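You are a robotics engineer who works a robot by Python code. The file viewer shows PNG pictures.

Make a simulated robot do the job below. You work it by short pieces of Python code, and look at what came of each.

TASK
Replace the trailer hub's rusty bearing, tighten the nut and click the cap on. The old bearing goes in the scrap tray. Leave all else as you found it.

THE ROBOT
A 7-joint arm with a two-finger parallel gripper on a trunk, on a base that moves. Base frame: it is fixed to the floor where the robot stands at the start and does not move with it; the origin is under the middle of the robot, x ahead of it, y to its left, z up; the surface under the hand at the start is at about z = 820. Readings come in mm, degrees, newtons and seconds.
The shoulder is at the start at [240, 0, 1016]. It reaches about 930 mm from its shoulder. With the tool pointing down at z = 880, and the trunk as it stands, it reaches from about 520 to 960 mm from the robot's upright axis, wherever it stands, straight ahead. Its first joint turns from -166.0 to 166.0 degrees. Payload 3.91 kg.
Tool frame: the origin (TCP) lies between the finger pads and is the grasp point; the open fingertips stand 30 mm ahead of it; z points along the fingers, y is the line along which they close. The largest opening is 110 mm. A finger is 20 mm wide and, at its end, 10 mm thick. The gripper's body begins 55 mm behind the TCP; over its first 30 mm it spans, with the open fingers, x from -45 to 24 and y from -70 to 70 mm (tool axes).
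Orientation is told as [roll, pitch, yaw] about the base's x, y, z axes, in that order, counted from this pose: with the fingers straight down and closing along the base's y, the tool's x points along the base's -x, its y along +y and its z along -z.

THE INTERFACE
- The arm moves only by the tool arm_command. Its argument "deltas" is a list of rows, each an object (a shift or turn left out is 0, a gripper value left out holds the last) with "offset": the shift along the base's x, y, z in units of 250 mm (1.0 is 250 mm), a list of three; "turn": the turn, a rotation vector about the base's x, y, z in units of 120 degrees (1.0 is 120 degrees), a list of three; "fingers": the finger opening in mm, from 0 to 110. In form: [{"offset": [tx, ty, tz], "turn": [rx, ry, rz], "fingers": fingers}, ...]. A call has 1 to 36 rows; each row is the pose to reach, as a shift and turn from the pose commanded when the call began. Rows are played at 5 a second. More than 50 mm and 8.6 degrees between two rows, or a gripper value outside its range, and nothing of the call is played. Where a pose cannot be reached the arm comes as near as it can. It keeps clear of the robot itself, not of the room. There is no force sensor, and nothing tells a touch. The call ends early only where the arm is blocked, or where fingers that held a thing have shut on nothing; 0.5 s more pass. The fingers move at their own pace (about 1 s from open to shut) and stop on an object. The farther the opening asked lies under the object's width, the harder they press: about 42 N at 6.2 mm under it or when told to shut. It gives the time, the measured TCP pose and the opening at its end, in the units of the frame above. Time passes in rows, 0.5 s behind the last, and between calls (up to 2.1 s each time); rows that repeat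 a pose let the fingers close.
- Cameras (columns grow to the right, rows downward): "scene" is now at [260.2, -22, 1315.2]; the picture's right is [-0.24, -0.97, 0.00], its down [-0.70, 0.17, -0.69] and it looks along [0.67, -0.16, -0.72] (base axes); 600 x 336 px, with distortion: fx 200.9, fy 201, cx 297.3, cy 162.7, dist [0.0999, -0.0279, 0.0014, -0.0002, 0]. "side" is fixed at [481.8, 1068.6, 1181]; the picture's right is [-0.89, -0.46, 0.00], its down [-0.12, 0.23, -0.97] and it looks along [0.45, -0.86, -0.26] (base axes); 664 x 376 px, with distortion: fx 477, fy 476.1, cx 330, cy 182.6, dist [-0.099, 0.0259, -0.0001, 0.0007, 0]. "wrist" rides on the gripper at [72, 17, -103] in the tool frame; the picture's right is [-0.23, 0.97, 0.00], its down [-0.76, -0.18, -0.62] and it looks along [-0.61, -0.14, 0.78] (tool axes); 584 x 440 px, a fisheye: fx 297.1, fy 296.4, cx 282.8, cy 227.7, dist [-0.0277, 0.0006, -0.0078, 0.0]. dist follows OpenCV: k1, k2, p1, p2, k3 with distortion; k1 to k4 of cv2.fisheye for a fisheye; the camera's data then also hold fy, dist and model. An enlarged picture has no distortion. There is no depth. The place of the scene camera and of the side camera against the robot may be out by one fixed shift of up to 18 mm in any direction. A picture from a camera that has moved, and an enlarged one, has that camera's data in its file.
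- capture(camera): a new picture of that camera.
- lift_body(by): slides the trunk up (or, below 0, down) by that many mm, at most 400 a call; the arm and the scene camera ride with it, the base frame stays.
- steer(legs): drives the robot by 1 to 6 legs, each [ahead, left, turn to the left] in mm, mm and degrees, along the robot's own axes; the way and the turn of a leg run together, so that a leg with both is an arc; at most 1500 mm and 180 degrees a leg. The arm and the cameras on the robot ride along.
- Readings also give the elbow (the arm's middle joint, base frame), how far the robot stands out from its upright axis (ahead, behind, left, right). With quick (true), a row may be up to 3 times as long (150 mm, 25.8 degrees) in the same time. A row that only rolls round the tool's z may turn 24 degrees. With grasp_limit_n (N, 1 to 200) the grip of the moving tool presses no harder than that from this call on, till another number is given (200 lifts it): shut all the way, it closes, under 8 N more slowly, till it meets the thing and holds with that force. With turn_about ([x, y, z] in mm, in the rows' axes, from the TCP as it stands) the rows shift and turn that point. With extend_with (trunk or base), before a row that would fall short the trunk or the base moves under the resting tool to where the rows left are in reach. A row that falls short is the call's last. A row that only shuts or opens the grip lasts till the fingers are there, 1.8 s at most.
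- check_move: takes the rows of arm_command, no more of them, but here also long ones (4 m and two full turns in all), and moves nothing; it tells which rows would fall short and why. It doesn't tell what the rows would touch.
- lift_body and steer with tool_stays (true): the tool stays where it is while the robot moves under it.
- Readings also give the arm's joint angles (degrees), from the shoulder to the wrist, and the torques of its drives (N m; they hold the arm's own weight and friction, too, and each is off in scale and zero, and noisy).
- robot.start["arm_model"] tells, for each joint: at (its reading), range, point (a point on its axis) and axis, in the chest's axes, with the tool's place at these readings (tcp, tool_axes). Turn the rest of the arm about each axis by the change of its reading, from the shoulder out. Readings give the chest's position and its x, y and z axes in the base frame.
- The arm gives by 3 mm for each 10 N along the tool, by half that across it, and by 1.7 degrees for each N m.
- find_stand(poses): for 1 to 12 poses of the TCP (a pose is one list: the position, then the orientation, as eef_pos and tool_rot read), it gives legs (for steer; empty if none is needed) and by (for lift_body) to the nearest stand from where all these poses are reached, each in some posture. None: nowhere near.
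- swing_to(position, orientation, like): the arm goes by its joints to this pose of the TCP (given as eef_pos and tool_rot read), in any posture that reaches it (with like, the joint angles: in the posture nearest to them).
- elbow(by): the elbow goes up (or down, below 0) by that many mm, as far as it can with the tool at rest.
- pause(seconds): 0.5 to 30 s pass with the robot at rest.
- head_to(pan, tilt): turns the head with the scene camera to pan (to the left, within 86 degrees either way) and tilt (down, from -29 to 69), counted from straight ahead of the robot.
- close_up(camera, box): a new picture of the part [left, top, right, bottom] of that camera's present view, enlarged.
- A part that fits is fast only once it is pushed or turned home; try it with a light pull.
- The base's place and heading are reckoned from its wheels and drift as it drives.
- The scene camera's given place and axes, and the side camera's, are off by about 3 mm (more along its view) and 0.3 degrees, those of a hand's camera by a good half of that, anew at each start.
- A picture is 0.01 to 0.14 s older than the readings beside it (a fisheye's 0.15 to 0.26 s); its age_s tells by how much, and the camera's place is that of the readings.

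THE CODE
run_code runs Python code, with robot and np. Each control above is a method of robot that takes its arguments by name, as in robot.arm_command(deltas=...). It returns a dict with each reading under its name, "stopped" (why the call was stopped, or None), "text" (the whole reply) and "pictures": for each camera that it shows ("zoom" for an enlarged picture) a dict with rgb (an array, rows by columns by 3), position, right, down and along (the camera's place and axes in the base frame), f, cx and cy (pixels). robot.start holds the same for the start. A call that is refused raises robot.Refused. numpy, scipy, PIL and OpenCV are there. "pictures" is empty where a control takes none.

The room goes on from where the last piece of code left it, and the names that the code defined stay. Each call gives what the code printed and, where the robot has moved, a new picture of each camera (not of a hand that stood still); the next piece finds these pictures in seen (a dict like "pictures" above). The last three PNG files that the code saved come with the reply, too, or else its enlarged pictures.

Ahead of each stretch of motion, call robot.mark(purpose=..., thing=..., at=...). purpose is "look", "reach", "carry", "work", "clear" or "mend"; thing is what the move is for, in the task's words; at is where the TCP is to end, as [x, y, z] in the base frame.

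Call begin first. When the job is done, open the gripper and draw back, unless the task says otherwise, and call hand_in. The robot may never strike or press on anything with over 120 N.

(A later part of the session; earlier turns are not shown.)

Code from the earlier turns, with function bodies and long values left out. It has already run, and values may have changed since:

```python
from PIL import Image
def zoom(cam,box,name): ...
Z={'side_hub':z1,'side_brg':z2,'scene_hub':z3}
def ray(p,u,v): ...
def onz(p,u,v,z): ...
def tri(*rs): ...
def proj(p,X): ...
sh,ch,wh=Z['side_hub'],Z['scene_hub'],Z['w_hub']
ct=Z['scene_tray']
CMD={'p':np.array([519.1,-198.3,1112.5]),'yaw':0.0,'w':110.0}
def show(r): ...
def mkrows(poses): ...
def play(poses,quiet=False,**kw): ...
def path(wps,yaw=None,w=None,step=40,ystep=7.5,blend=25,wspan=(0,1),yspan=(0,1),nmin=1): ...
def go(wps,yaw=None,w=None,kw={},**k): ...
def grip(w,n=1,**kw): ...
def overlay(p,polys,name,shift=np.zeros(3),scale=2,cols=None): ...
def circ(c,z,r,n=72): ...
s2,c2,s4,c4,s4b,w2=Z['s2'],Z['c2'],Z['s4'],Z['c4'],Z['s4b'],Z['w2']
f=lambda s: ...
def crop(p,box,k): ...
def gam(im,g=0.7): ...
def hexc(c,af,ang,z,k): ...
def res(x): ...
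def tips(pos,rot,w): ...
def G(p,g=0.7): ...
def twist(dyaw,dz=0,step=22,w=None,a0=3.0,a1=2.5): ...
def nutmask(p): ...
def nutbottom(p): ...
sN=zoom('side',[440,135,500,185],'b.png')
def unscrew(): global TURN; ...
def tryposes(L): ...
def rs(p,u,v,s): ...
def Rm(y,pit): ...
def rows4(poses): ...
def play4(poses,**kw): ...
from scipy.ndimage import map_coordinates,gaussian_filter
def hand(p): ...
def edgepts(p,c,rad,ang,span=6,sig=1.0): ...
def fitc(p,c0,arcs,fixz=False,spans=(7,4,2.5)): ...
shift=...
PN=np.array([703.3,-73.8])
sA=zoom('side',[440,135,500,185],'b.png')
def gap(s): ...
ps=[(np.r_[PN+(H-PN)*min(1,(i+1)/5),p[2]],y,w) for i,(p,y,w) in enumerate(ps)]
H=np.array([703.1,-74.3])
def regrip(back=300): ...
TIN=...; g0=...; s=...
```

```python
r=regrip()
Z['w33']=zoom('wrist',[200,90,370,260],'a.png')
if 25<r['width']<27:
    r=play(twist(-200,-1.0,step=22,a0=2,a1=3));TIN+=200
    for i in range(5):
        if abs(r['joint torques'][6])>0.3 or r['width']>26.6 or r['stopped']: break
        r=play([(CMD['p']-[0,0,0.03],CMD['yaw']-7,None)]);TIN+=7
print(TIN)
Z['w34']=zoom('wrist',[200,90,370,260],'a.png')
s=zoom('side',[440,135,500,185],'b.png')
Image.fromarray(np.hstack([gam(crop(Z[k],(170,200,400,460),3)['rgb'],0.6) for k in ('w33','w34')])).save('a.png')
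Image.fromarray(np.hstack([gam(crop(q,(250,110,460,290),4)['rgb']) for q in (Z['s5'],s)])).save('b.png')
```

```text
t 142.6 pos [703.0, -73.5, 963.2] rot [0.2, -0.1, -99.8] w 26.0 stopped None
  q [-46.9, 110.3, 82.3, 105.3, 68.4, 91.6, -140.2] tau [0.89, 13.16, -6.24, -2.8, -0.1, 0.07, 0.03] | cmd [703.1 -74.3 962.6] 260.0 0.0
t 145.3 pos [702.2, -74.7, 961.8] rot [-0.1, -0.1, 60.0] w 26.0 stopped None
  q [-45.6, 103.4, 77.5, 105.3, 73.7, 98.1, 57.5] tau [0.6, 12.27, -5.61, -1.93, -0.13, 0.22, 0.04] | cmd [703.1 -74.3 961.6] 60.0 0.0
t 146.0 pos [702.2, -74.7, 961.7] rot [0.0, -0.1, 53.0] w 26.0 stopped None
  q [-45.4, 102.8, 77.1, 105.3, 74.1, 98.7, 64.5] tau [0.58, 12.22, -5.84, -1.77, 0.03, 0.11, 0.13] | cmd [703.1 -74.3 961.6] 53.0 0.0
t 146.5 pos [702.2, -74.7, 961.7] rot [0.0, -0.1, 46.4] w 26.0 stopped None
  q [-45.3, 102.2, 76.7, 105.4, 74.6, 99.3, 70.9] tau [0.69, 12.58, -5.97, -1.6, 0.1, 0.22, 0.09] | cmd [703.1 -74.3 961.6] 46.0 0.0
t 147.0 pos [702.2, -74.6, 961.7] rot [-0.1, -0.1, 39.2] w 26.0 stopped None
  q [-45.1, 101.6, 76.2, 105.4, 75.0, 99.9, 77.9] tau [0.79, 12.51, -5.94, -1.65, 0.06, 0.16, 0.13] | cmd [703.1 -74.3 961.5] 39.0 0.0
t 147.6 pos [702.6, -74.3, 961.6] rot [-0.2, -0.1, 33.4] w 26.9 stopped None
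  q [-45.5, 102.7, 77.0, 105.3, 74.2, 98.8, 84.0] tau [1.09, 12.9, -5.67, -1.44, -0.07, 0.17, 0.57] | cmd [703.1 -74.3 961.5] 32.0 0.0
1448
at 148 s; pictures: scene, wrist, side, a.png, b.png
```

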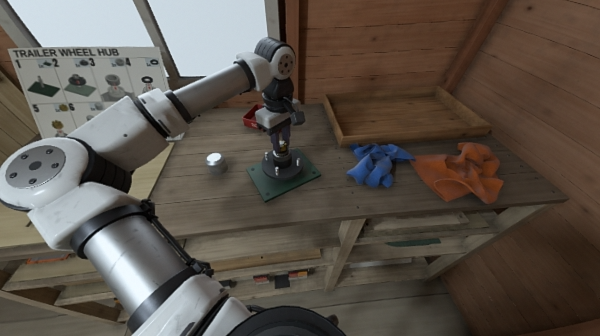

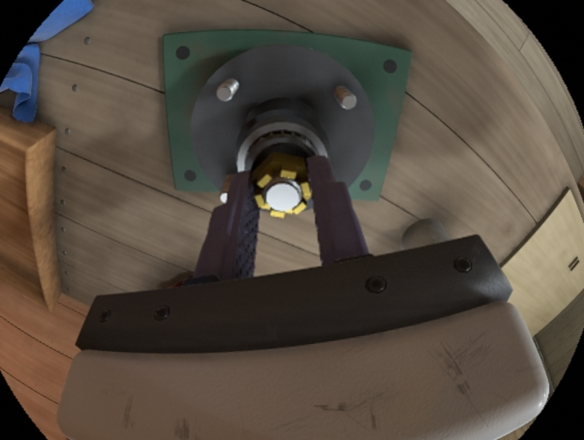

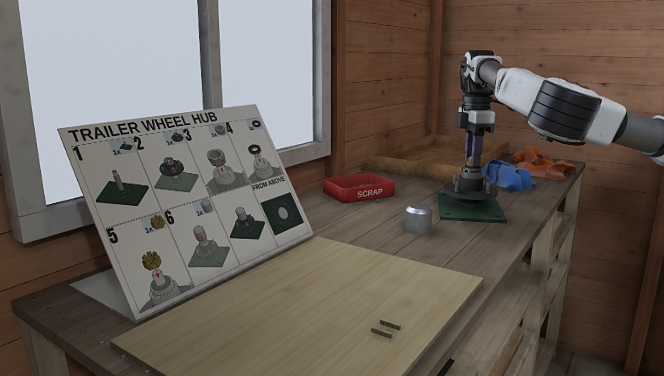

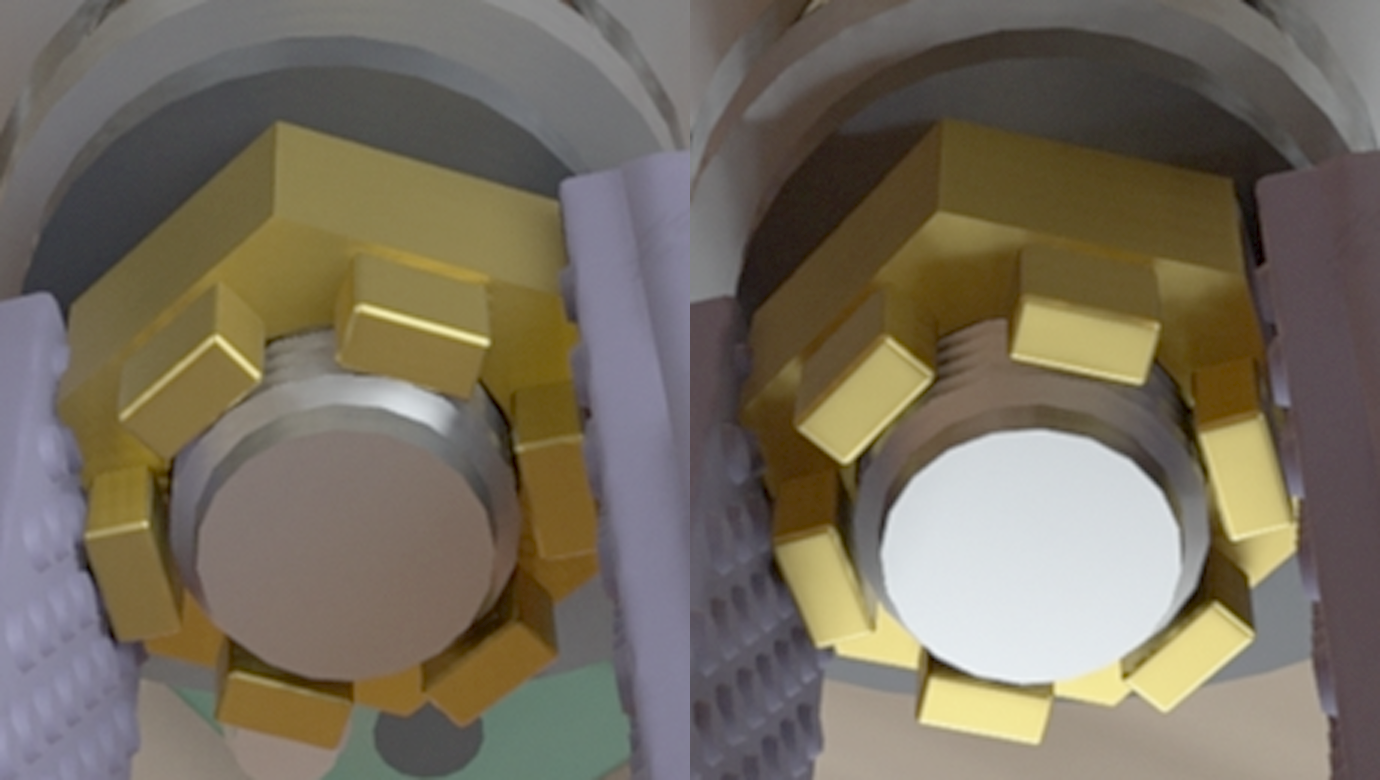

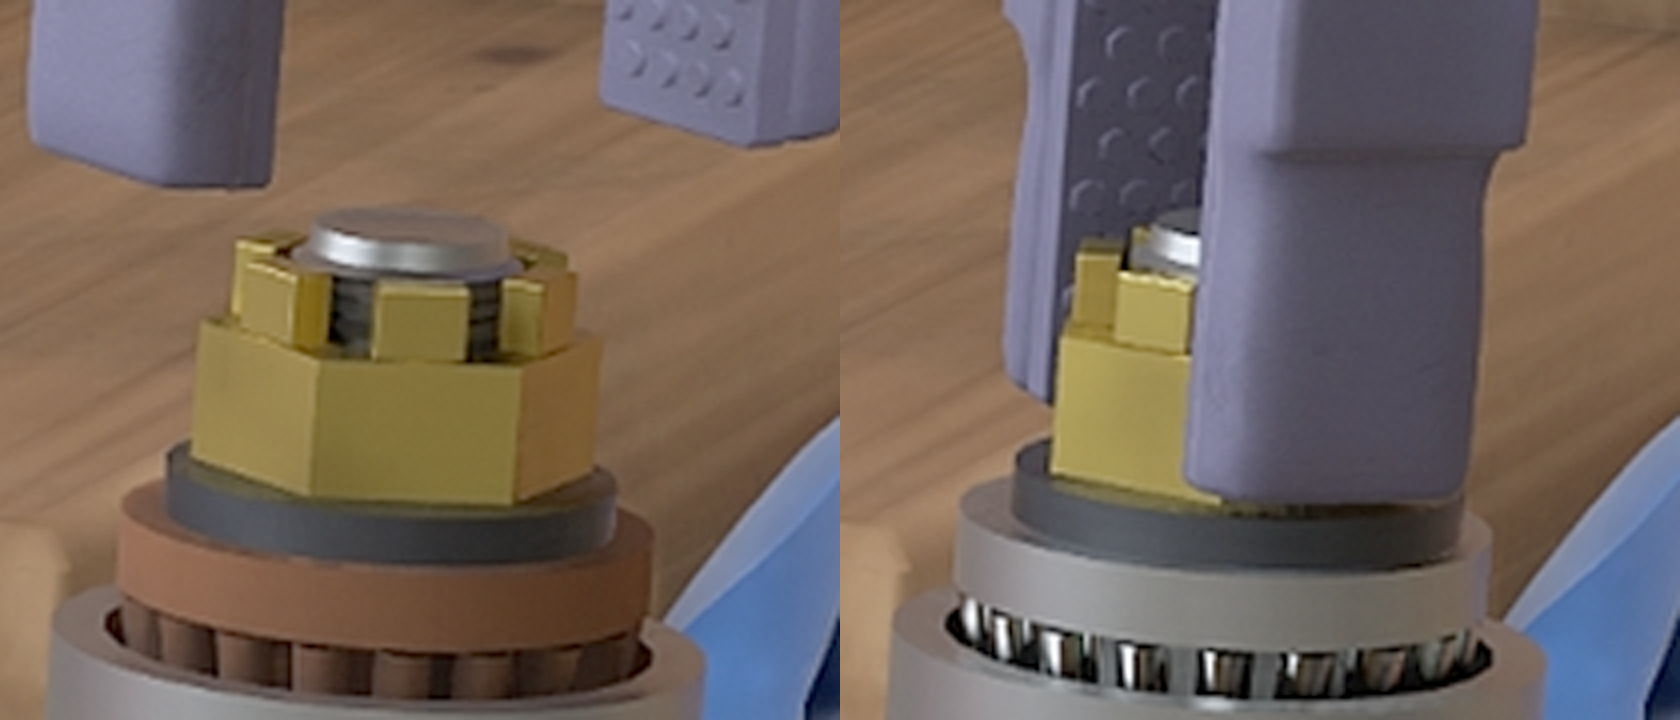

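```python
y34=r['tool_rot'][2]
r=play([(CMD['p'],CMD['yaw']-3,None),(CMD['p'],CMD['yaw']-6,None)])
Z['w35']=zoom('wrist',[200,90,370,260],'a.png')
s2_=zoom('side',[440,135,500,185],'b.png')
Image.fromarray(np.hstack([gam(crop(Z[k],(170,200,400,460),3)['rgb'],0.6) for k in ('w34','w35')])).save('a.png')
Image.fromarray(np.hstack([gam(crop(q,(250,110,460,290),4)['rgb']) for q in (s,s2_)])).save('b.png')
def nutang(p):
    h=hand(p);c=fitc(h,[0,0,-12],[(7.5,0,0,360)],True,spans=(8,4,2.5))[0]
    t=np.radians(np.arange(0,360,1.));im=p['rgb'][...,0].astype(float);acc=0
    for rad in (10.5,11.2,12):
        uv=proj(h,np.stack([c[0]+rad*np.cos(t),c[1]+rad*np.sin(t),0*t+c[2]-2.7],1))
        acc+=(np.clip(map_coordinates(im,[uv[:,1],uv[:,0]],order=1)-130,0,50)*np.exp(6j*t)).sum()
    return np.degrees(np.angle(acc))/6%60
print((nutang(Z['w34'])+y34)%60,(nutang(Z['w35'])+r['tool_rot'][2])%60)
```

```text
t 148.3 pos [702.5, -74.4, 961.4] rot [0.0, 0.0, 27.3] w 28.0 stopped None
  q [-45.4, 102.1, 76.6, 105.4, 74.7, 99.2, 90.0] tau [0.04, 12.4, -5.64, -0.82, -0.16, 0.62, 0.45] | cmd [703.1 -74.3 961.5] 26.0 0.0
7.923076003164596 6.751924283934343
at 148 s; pictures: scene, wrist, side, a.png, b.png
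```

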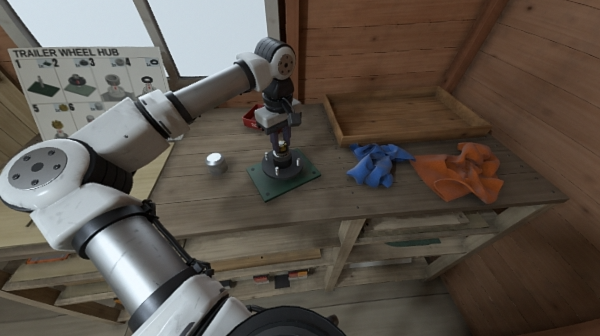

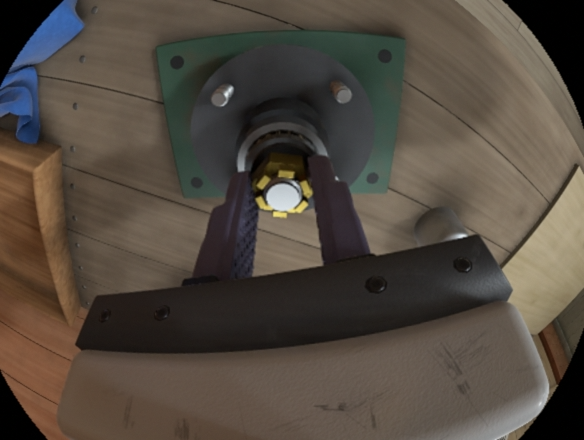

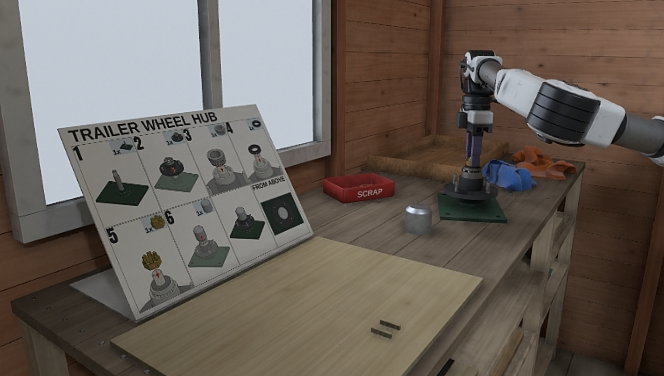

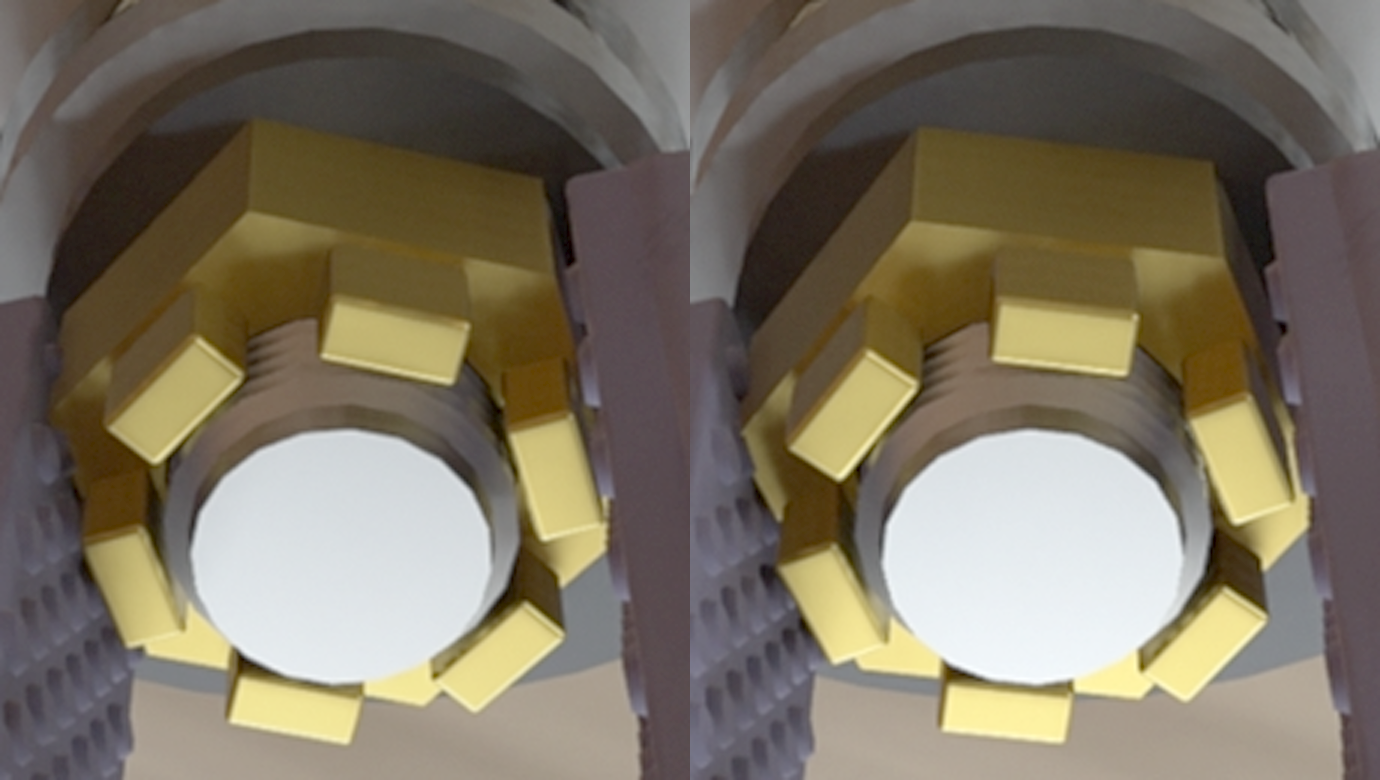

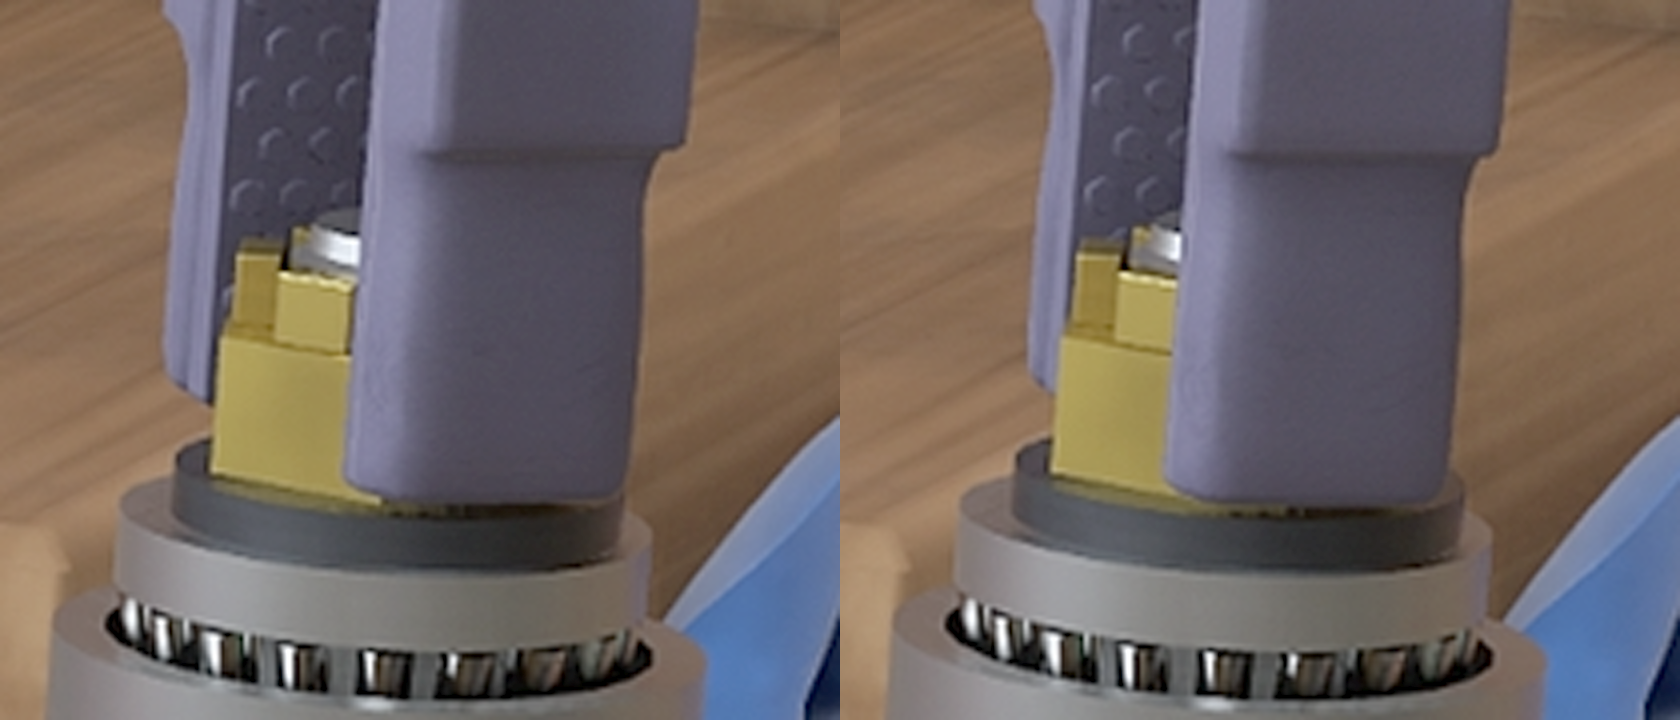

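```python
robot.mark(purpose='clear',thing='nut',at=[H[0],H[1],1000])
r=grip(46)
robot.mark(purpose='reach',thing='cap',at=[770,130,859])
ps=path([[H[0],H[1],1016],[770,130,965],[770,130,863]],yaw=0,w=78,blend=33,step=36,wspan=(0.0,1),yspan=(0.12,0.7))+[([770,130,859],0,None)]
print([np.round(p[0]).tolist() for p in ps])
r=play(ps)
Z['w36']=zoom('wrist',[170,60,410,300],'a.png')
Z['s36']=zoom('side',[440,145,500,195],'b.png')
Z['c36']=zoom('scene',[255,135,311,180],'c.png')
Image.fromarray(np.hstack([gam(crop(q,(235,70,445,280),4)['rgb']) for q in (s4,Z['s36'])])).save('b.png')
Image.fromarray(np.hstack([gam(q['rgb']) for q in (w2,Z['w36'])])).save('a.png')
```

```text
t 148.8 pos [703.4, -72.8, 962.6] rot [-0.2, -0.2, 26.4] w 46.4 stopped None
  q [-45.4, 102.0, 76.5, 105.5, 74.8, 99.4, 90.8] tau [0.54, 13.29, -7.08, -1.77, 0.11, 0.04, -0.02] | cmd [703.1 -74.3 961.5] 26.0 46.0
[[703.0, -74.0, 976.0], [704.0, -71.0, 1004.0], [715.0, -39.0, 1007.0], [726.0, -6.0, 999.0], [736.0, 27.0, 991.0], [747.0, 60.0, 982.0], [758.0, 93.0, 974.0], [768.0, 123.0, 958.0], [770.0, 130.0, 924.0], [770.0, 130.0, 894.0], [770.0, 130.0, 873.0], [770.0, 130.0, 863.0], [770, 130, 859]]
t 151.7 pos [770.8, 130.2, 858.5] rot [0.0, 0.2, 0.2] w 78.5 stopped None
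  q [-60.4, 94.9, 87.8, 92.6, 84.9, 92.1, 147.4] tau [0.2, 15.73, -7.04, -0.97, 0.1, -0.13, -0.03] | cmd [770. 130. 859.] 0.0 78.0
at 152 s; pictures: scene, wrist, side, c.png, b.png, a.png
```

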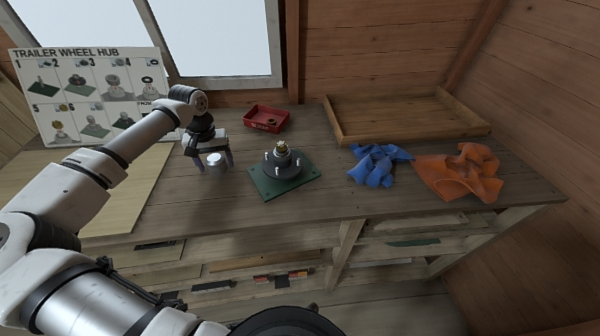

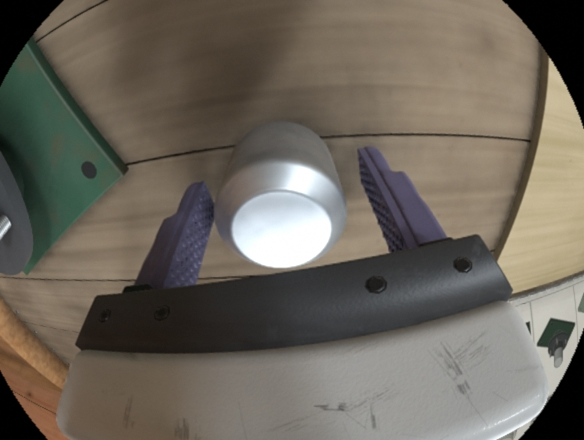

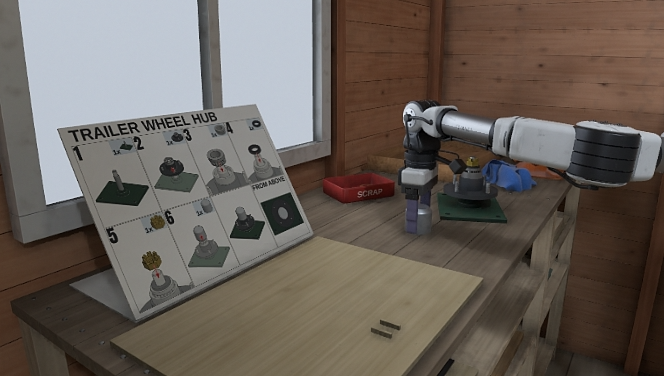

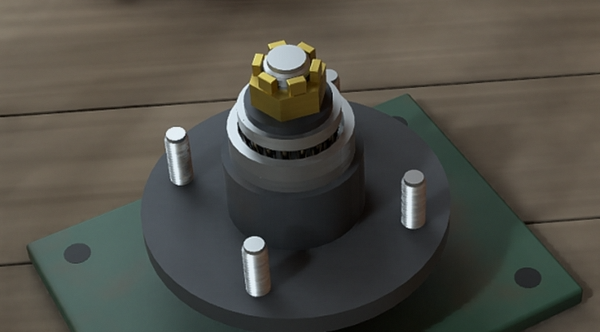

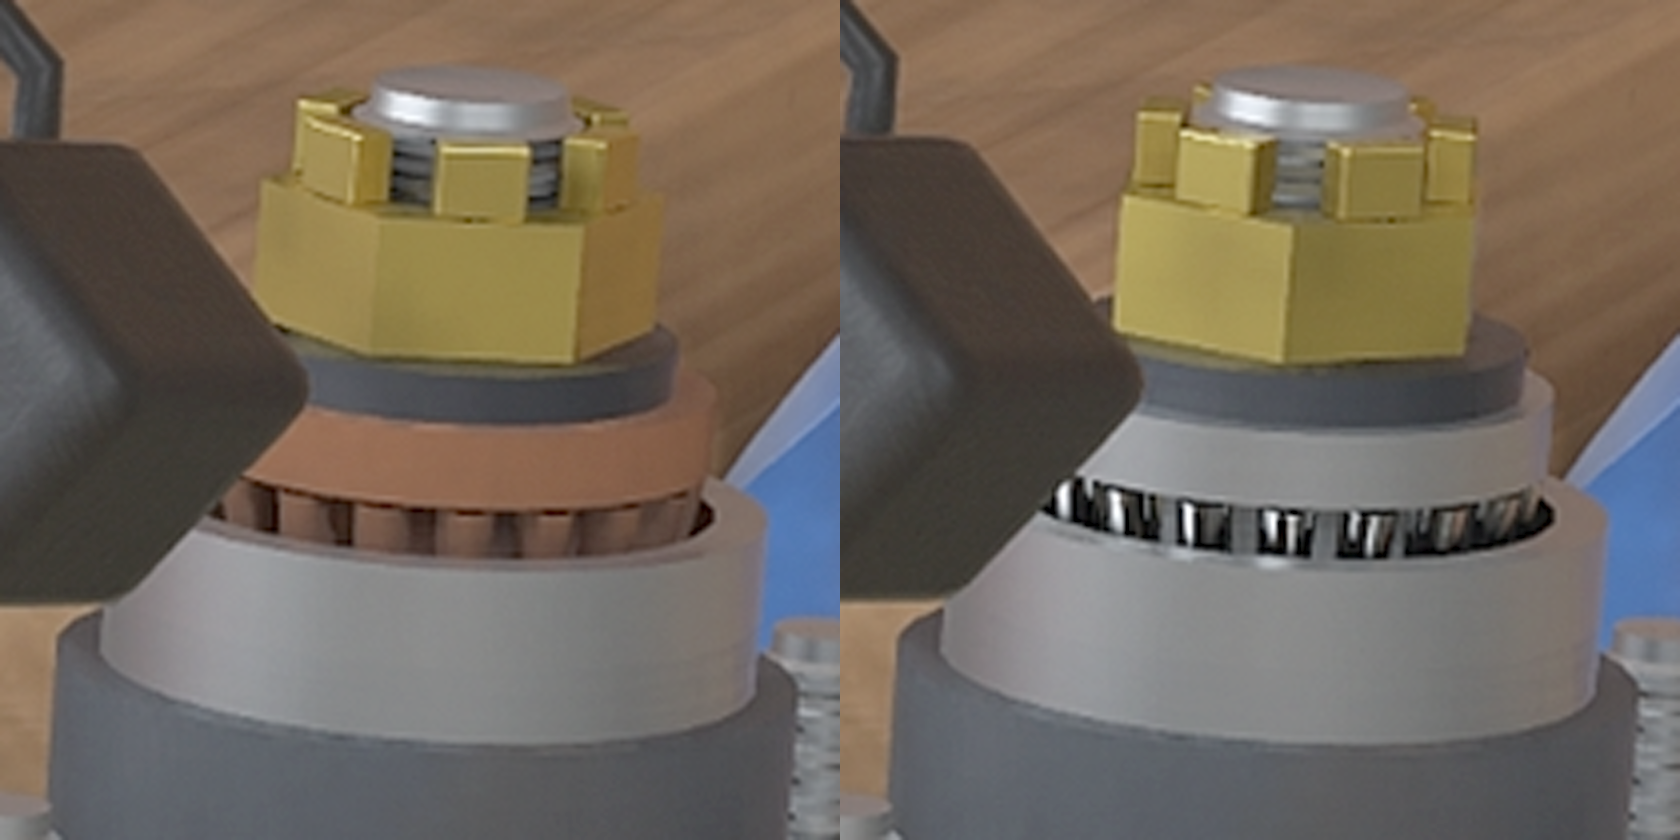

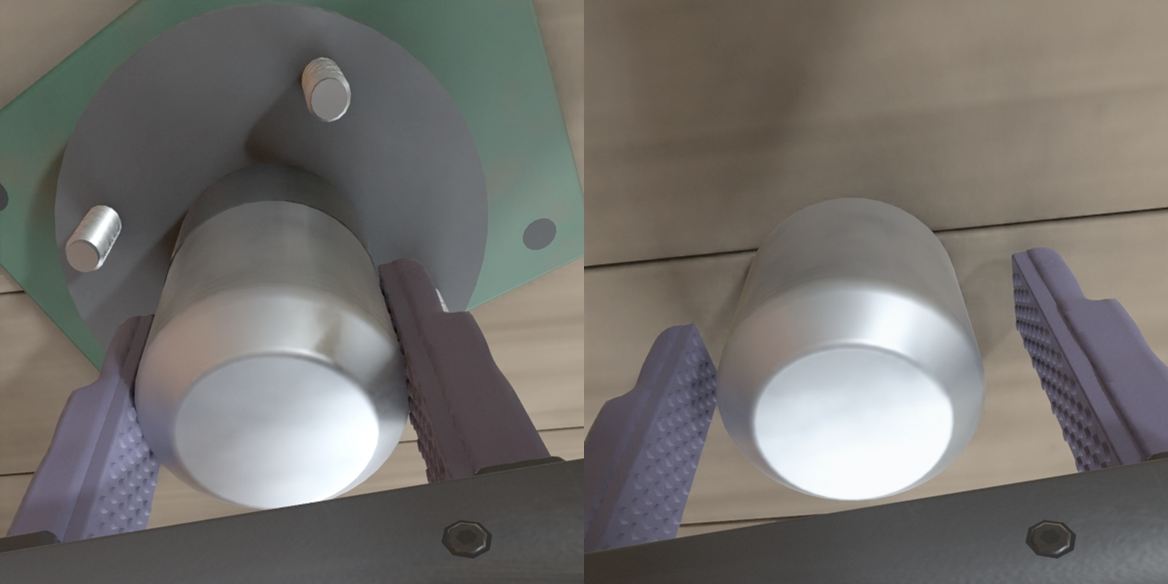

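```python
r=grip(0)
if 53<r['width']<57:
    robot.mark(purpose='carry',thing='cap',at=[703,-74.4,940])
    ps=path([[770,130,1000],[703,-74.4,1032],[703,-74.4,964]],blend=32,step=33)+[([703,-74.4,959],0,None)]
    print([np.round(p[0]).tolist() for p in ps[-8:]])
    r=play(ps)
    Z['s37']=zoom('side',[425,130,525,210],'b.png')
    Z['c37']=zoom('scene',[240,120,330,180],'c.png')
    Z['w37']=zoom('wrist',[170,60,410,300],'a.png')
    print('cap in hand',shift(w2,Z['w37'],(165,400,260,505)),shift(w2,Z['w37'],(300,400,395,490)))
    for k,zz in (('w2',940.3),('w37',959)):
        h=hand(Z[k]);print(k,'top',fitc(h,onz(h,277,441,12.3),[(19,0,0,360)],True,spans=(10,6,3)),'flange',fitc(h,[0,0,874-zz],[(64,0,90,250)],True,spans=(14,6,3)))
    Image.fromarray(np.hstack([gam(crop(Z[k],(220,60,420,290),4)['rgb']) for k in ('s3','s37')])).save('b.png')
    Image.fromarray(np.hstack([gam(q['rgb']) for q in (w2,Z['w37'])])).save('a.png')
```

```text
t 153.0 pos [770.8, 130.2, 858.8] rot [-0.1, 0.2, 0.2] w 54.2 stopped None
  q [-60.4, 94.9, 87.7, 92.6, 84.9, 92.1, 147.4] tau [0.6, 15.68, -6.64, -0.97, 0.0, -0.02, -0.05] | cmd [770. 130. 859.] 0.0 0.0
[[732.0, 13.0, 1018.0], [722.0, -16.0, 1023.0], [712.0, -46.0, 1027.0], [704.0, -71.0, 1017.0], [703.0, -74.0, 991.0], [703.0, -74.0, 973.0], [703.0, -74.0, 964.0], [703.0, -74.0, 959.0]]
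t 156.6 pos [703.0, -73.8, 958.2] rot [-0.1, 0.2, 0.2] w 54.2 stopped None
  q [-46.2, 105.8, 79.8, 105.5, 71.8, 95.2, 118.2] tau [0.62, 13.27, -6.84, -2.31, 0.08, -0.05, -0.06] | cmd [703.  -74.4 959. ] 0.0 0.0
cap in hand (array([ 0., -2.]), 0.99) (array([-0.5, -1.5]), 0.99)
w2 top (array([ 3.39,  1.69, 12.3 ]), 1.1334215252599877) flange (array([ -0.88,  -0.02, -66.3 ]), 0.2912129104725226)
w37 top (array([ 3.02,  1.58, 12.3 ]), 1.5394342304589785) flange (array([ -1.03,   0.4 , -85.  ]), 0.5051436962310267)
at 157 s; pictures: scene, wrist, side, c.png, b.png, a.png
```

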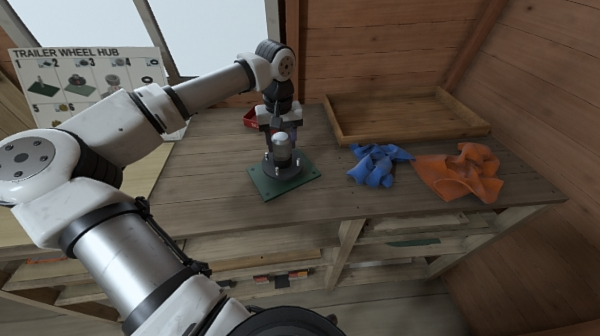

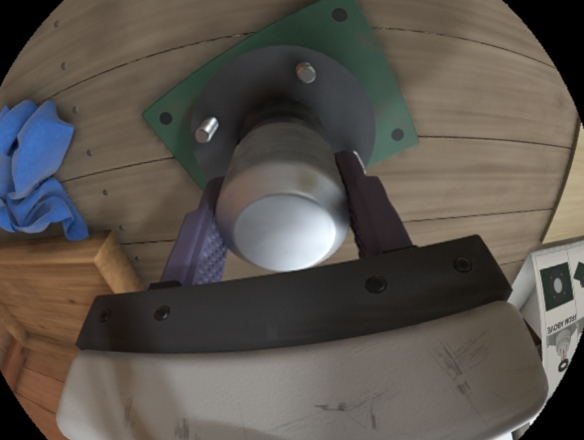

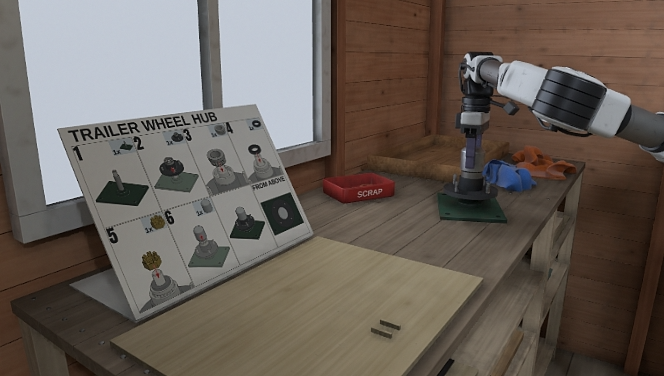

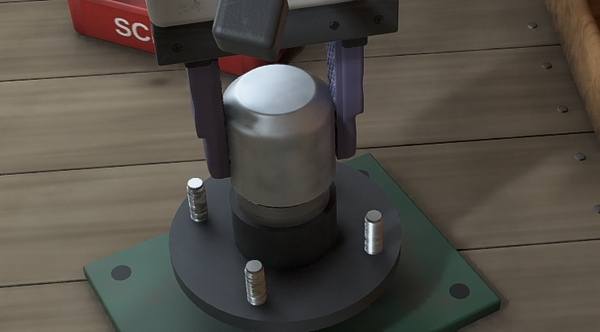

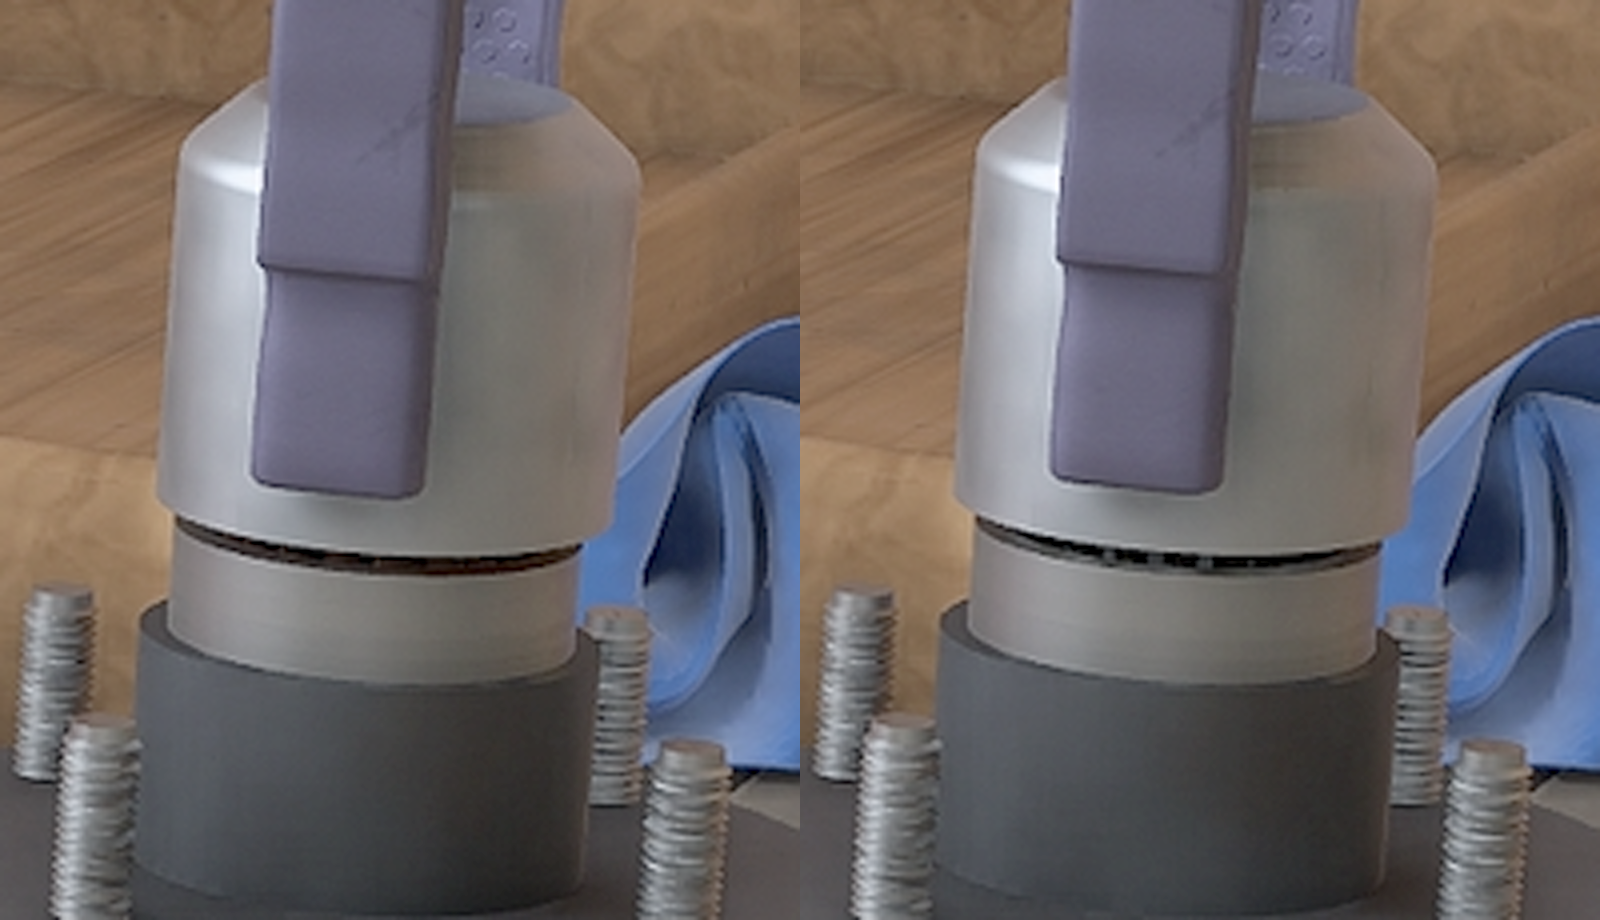

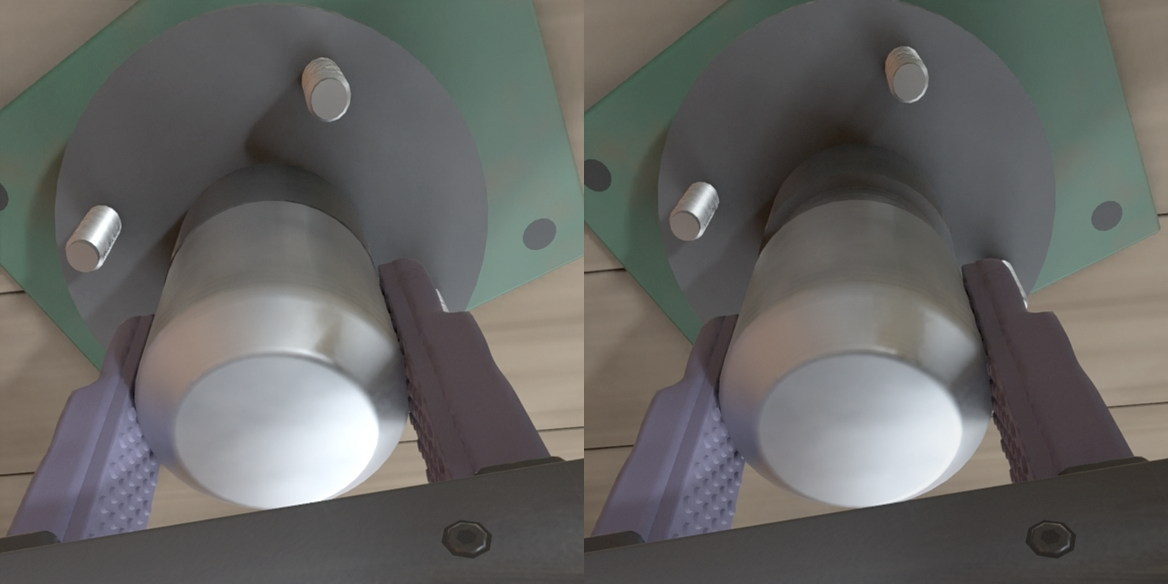

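```python
PC=np.array([703.2,-74.2])
robot.mark(purpose='work',thing='cap',at=[PC[0],PC[1],940])
r=play([([PC[0],PC[1],z],0,None) for z in (957,954.5,952,949)])
if r['eef_pos'][2]<951.5:
    r=play([([PC[0],PC[1],z],0,None) for z in (946,942.5,939,936,933,931)])
Z['s38']=zoom('side',[425,130,525,210],'b.png')
Z['c38']=zoom('scene',[240,120,330,180],'c.png')
Image.fromarray(np.hstack([gam(crop(Z[k],(220,60,420,290),4)['rgb']) for k in ('s2','s38')])).save('b.png')
```

```text
t 157.8 pos [702.8, -73.8, 948.9] rot [-0.1, 0.2, 0.2] w 54.2 stopped None
  q [-46.2, 105.1, 80.6, 106.1, 72.7, 94.5, 118.0] tau [0.82, 13.24, -6.47, -1.99, 0.13, -0.14, -0.07] | cmd [703.2 -74.2 949. ] 0.0 0.0
t 159.1 pos [703.3, -73.3, 941.3] rot [-0.1, 0.1, 0.2] w 54.2 stopped None
  q [-46.3, 104.4, 81.4, 106.6, 73.6, 93.8, 117.9] tau [1.17, 8.01, -1.34, -0.07, -0.11, -0.31, -0.05] | cmd [703.2 -74.2 931. ] 0.0 0.0
at 159 s; pictures: scene, wrist, side, c.png, b.png
```

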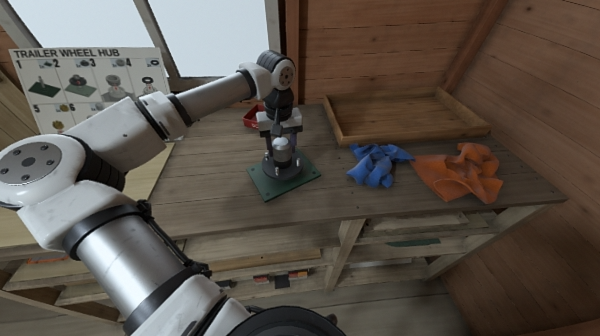

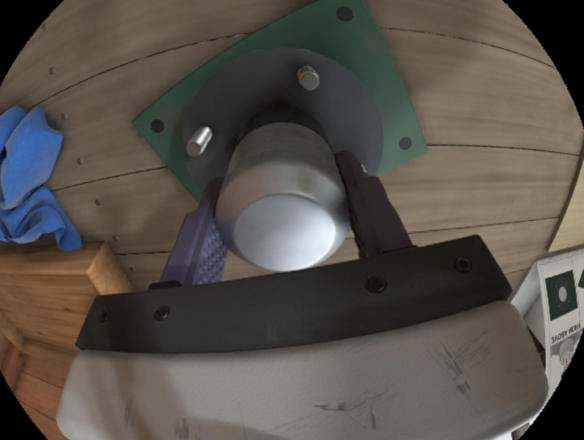

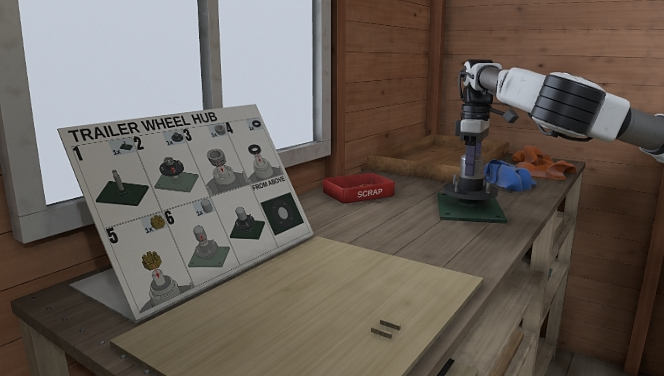

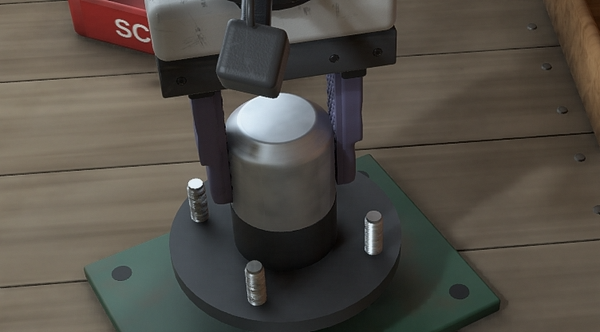

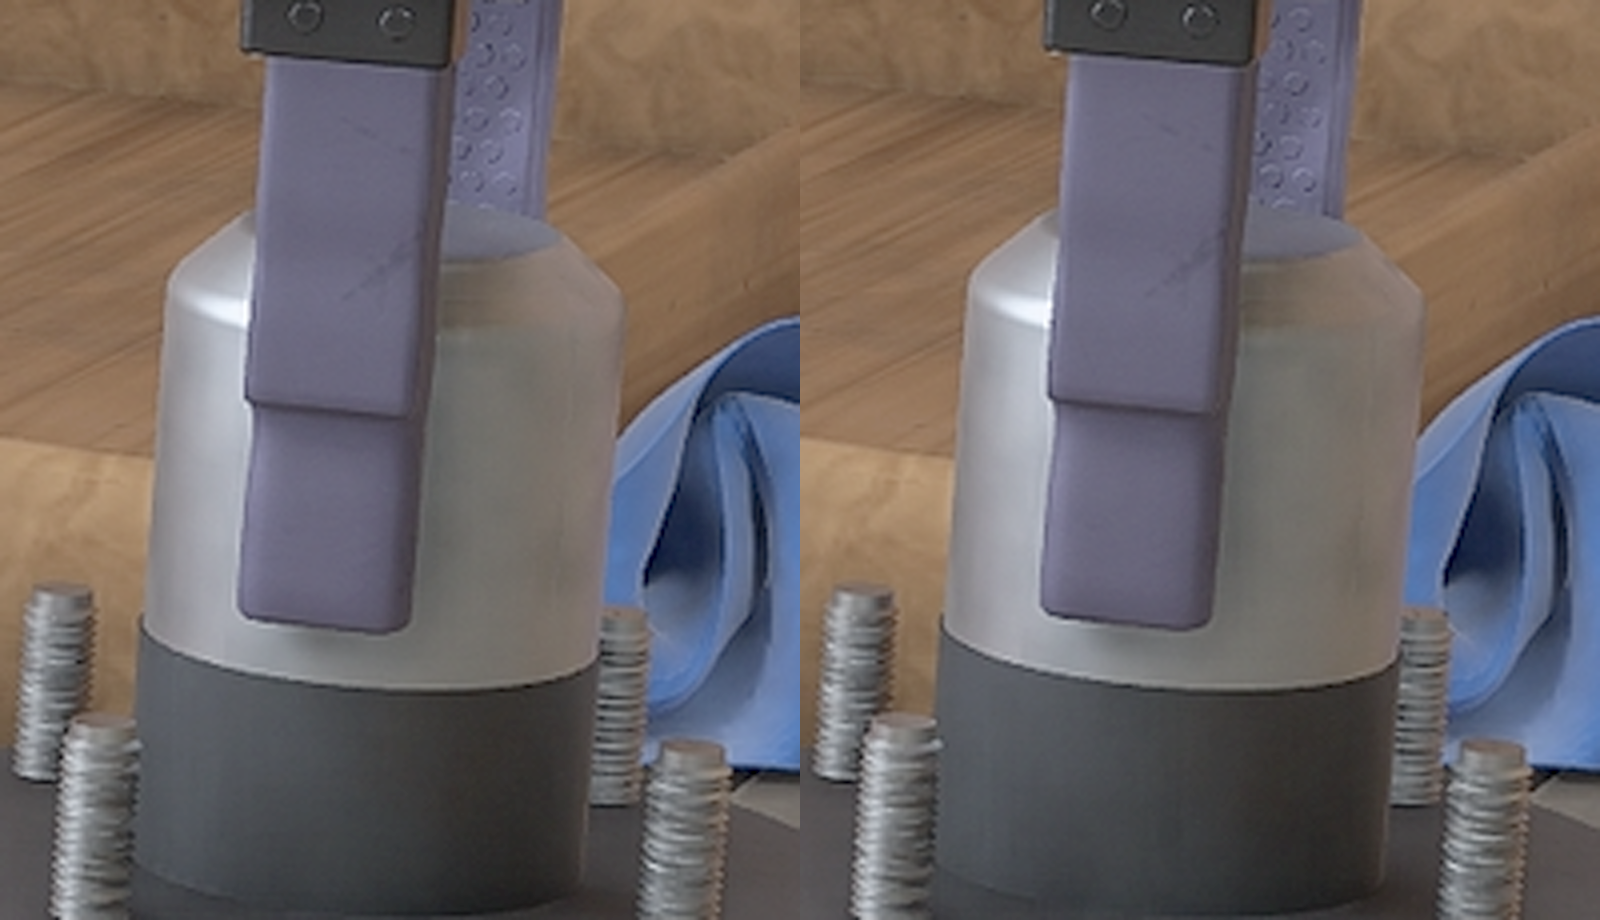

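```python
r=play([([PC[0],PC[1],z],0,None) for z in (936,940.5,943.3)])
Z['s39']=zoom('side',[425,130,525,210],'b.png')
print(shift(Z['s38'],Z['s39'],(325,200,365,240)),shift(Z['s38'],Z['s39'],(275,140,330,222)))
Image.fromarray(np.hstack([gam(crop(Z[k],(220,60,420,290),4)['rgb']) for k in ('s38','s39')])).save('b.png')
```

```text
t 159.9 pos [703.3, -73.3, 941.3] rot [-0.1, 0.2, 0.2] w 54.2 stopped None
  q [-46.5, 105.4, 81.6, 106.6, 72.7, 93.3, 118.0] tau [0.68, 14.75, -8.15, -2.58, 0.12, -0.26, -0.02] | cmd [703.2 -74.2 943.3] 0.0 0.0
(array([-0.25,  0.  ]), 1.0) (array([0., 0.]), 1.0)
at 160 s; pictures: scene, wrist, side, b.png
```

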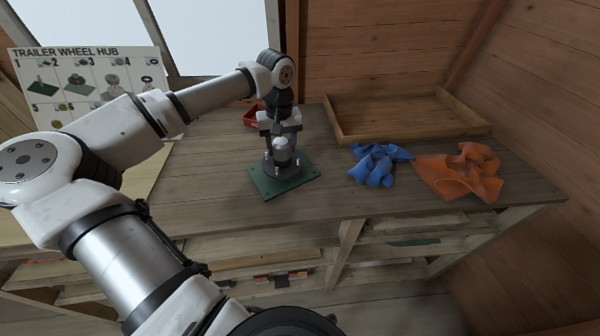

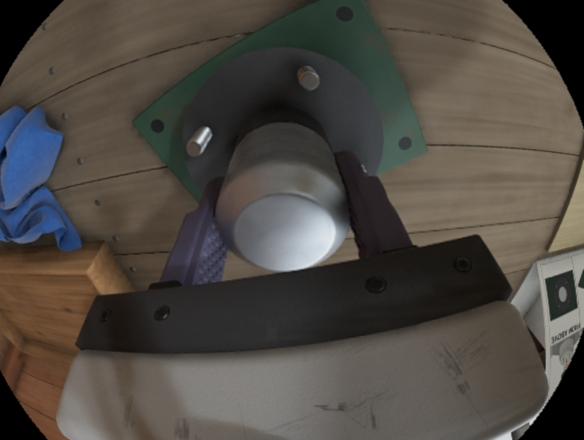

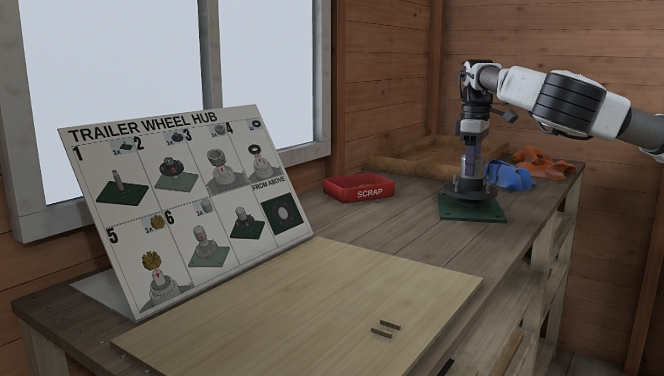

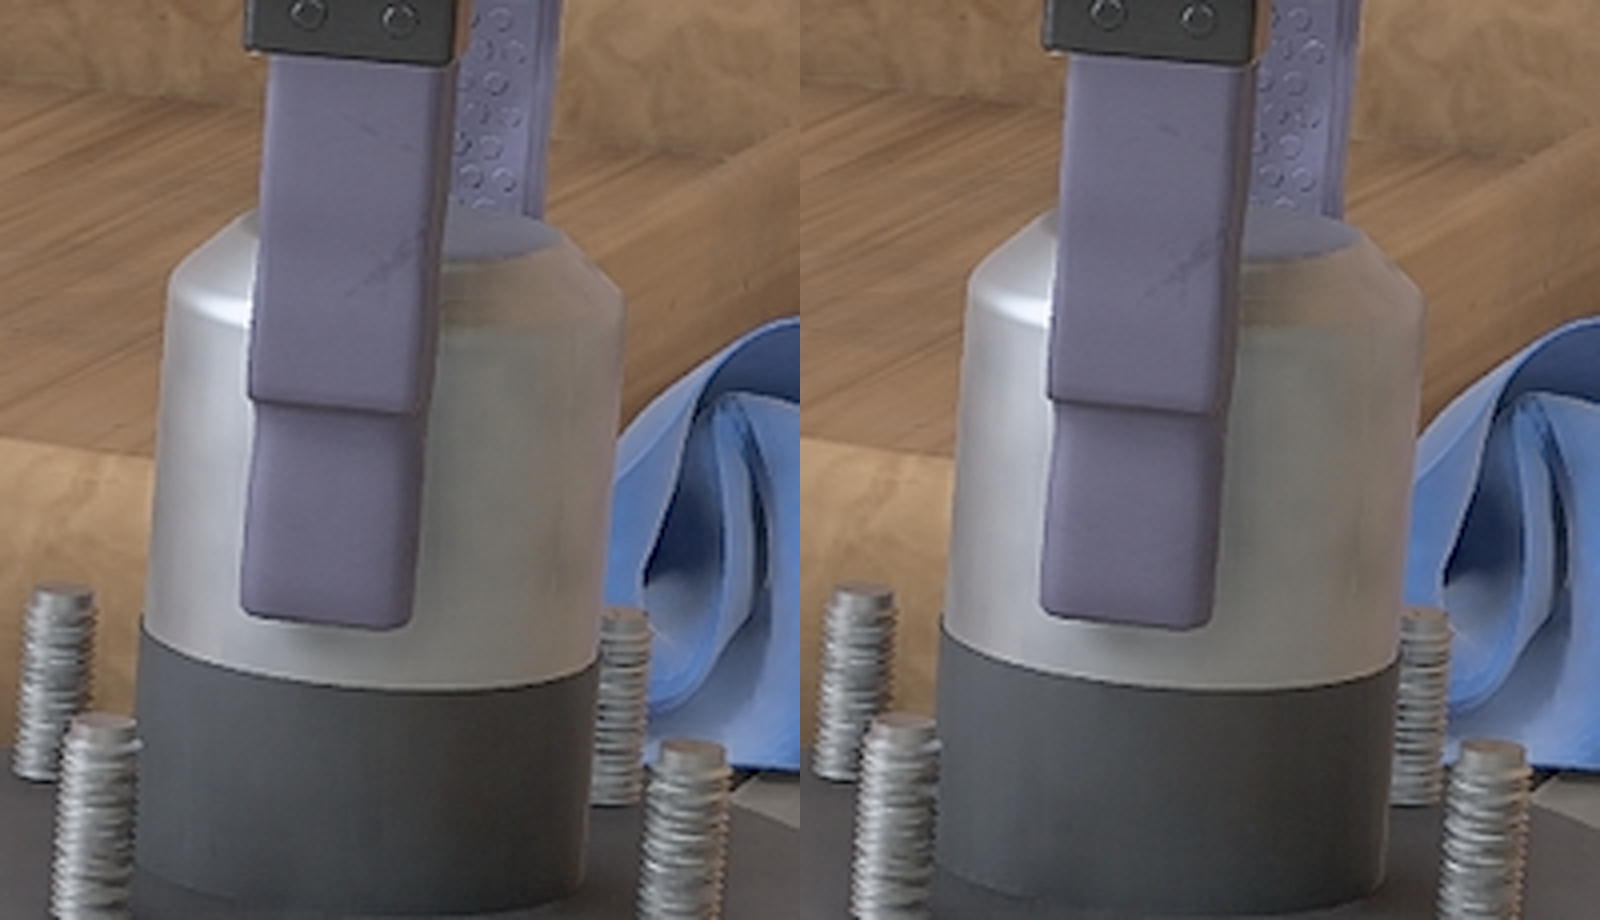

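```python
robot.mark(purpose='clear',thing='cap',at=[630,-110,1090])
r=play([([PC[0],PC[1],940.5],0,None),([PC[0],PC[1],940.5],0,85)])
r=go([[PC[0],PC[1],1040],[630,-110,1090]],w=110,blend=35,step=35,wspan=(0.4,1))
Z['s40']=zoom('side',[420,145,530,225],'a.png')
Z['c40']=zoom('scene',[230,95,310,140],'b.png')
Z['c41']=zoom('scene',[235,125,335,205],'c.png')
Image.fromarray(np.hstack([sh['rgb'],Z['s40']['rgb']])).save('a.png')
Image.fromarray(np.hstack([ct['rgb'],Z['c40']['rgb']])).save('b.png')
Image.fromarray(np.hstack([ch['rgb'],Z['c41']['rgb']])).save('c.png')
print(shift(sh,Z['s40'],(250,30,380,170)))
```

```text
t 160.8 pos [703.4, -73.3, 941.6] rot [-0.1, 0.1, 0.2] w 85.6 stopped None
  q [-46.5, 105.4, 81.7, 106.6, 72.8, 93.3, 118.0] tau [0.44, 13.31, -6.51, -2.05, -0.02, -0.04, -0.06] | cmd [703.2 -74.2 940.5] 0.0 85.0
t 162.9 pos [629.7, -109.5, 1090.3] rot [-0.1, 0.1, 0.2] w 109.3 stopped None
  q [-46.3, 117.5, 65.8, 105.5, 56.1, 103.0, 110.6] tau [0.57, 10.64, -5.57, -3.6, -0.1, 0.05, 0.02] | cmd [ 630. -110. 1090.] 0.0 110.0
(array([0.25, 0.  ]), 0.96)
at 163 s; pictures: scene, wrist, side, a.png, b.png, c.png
```

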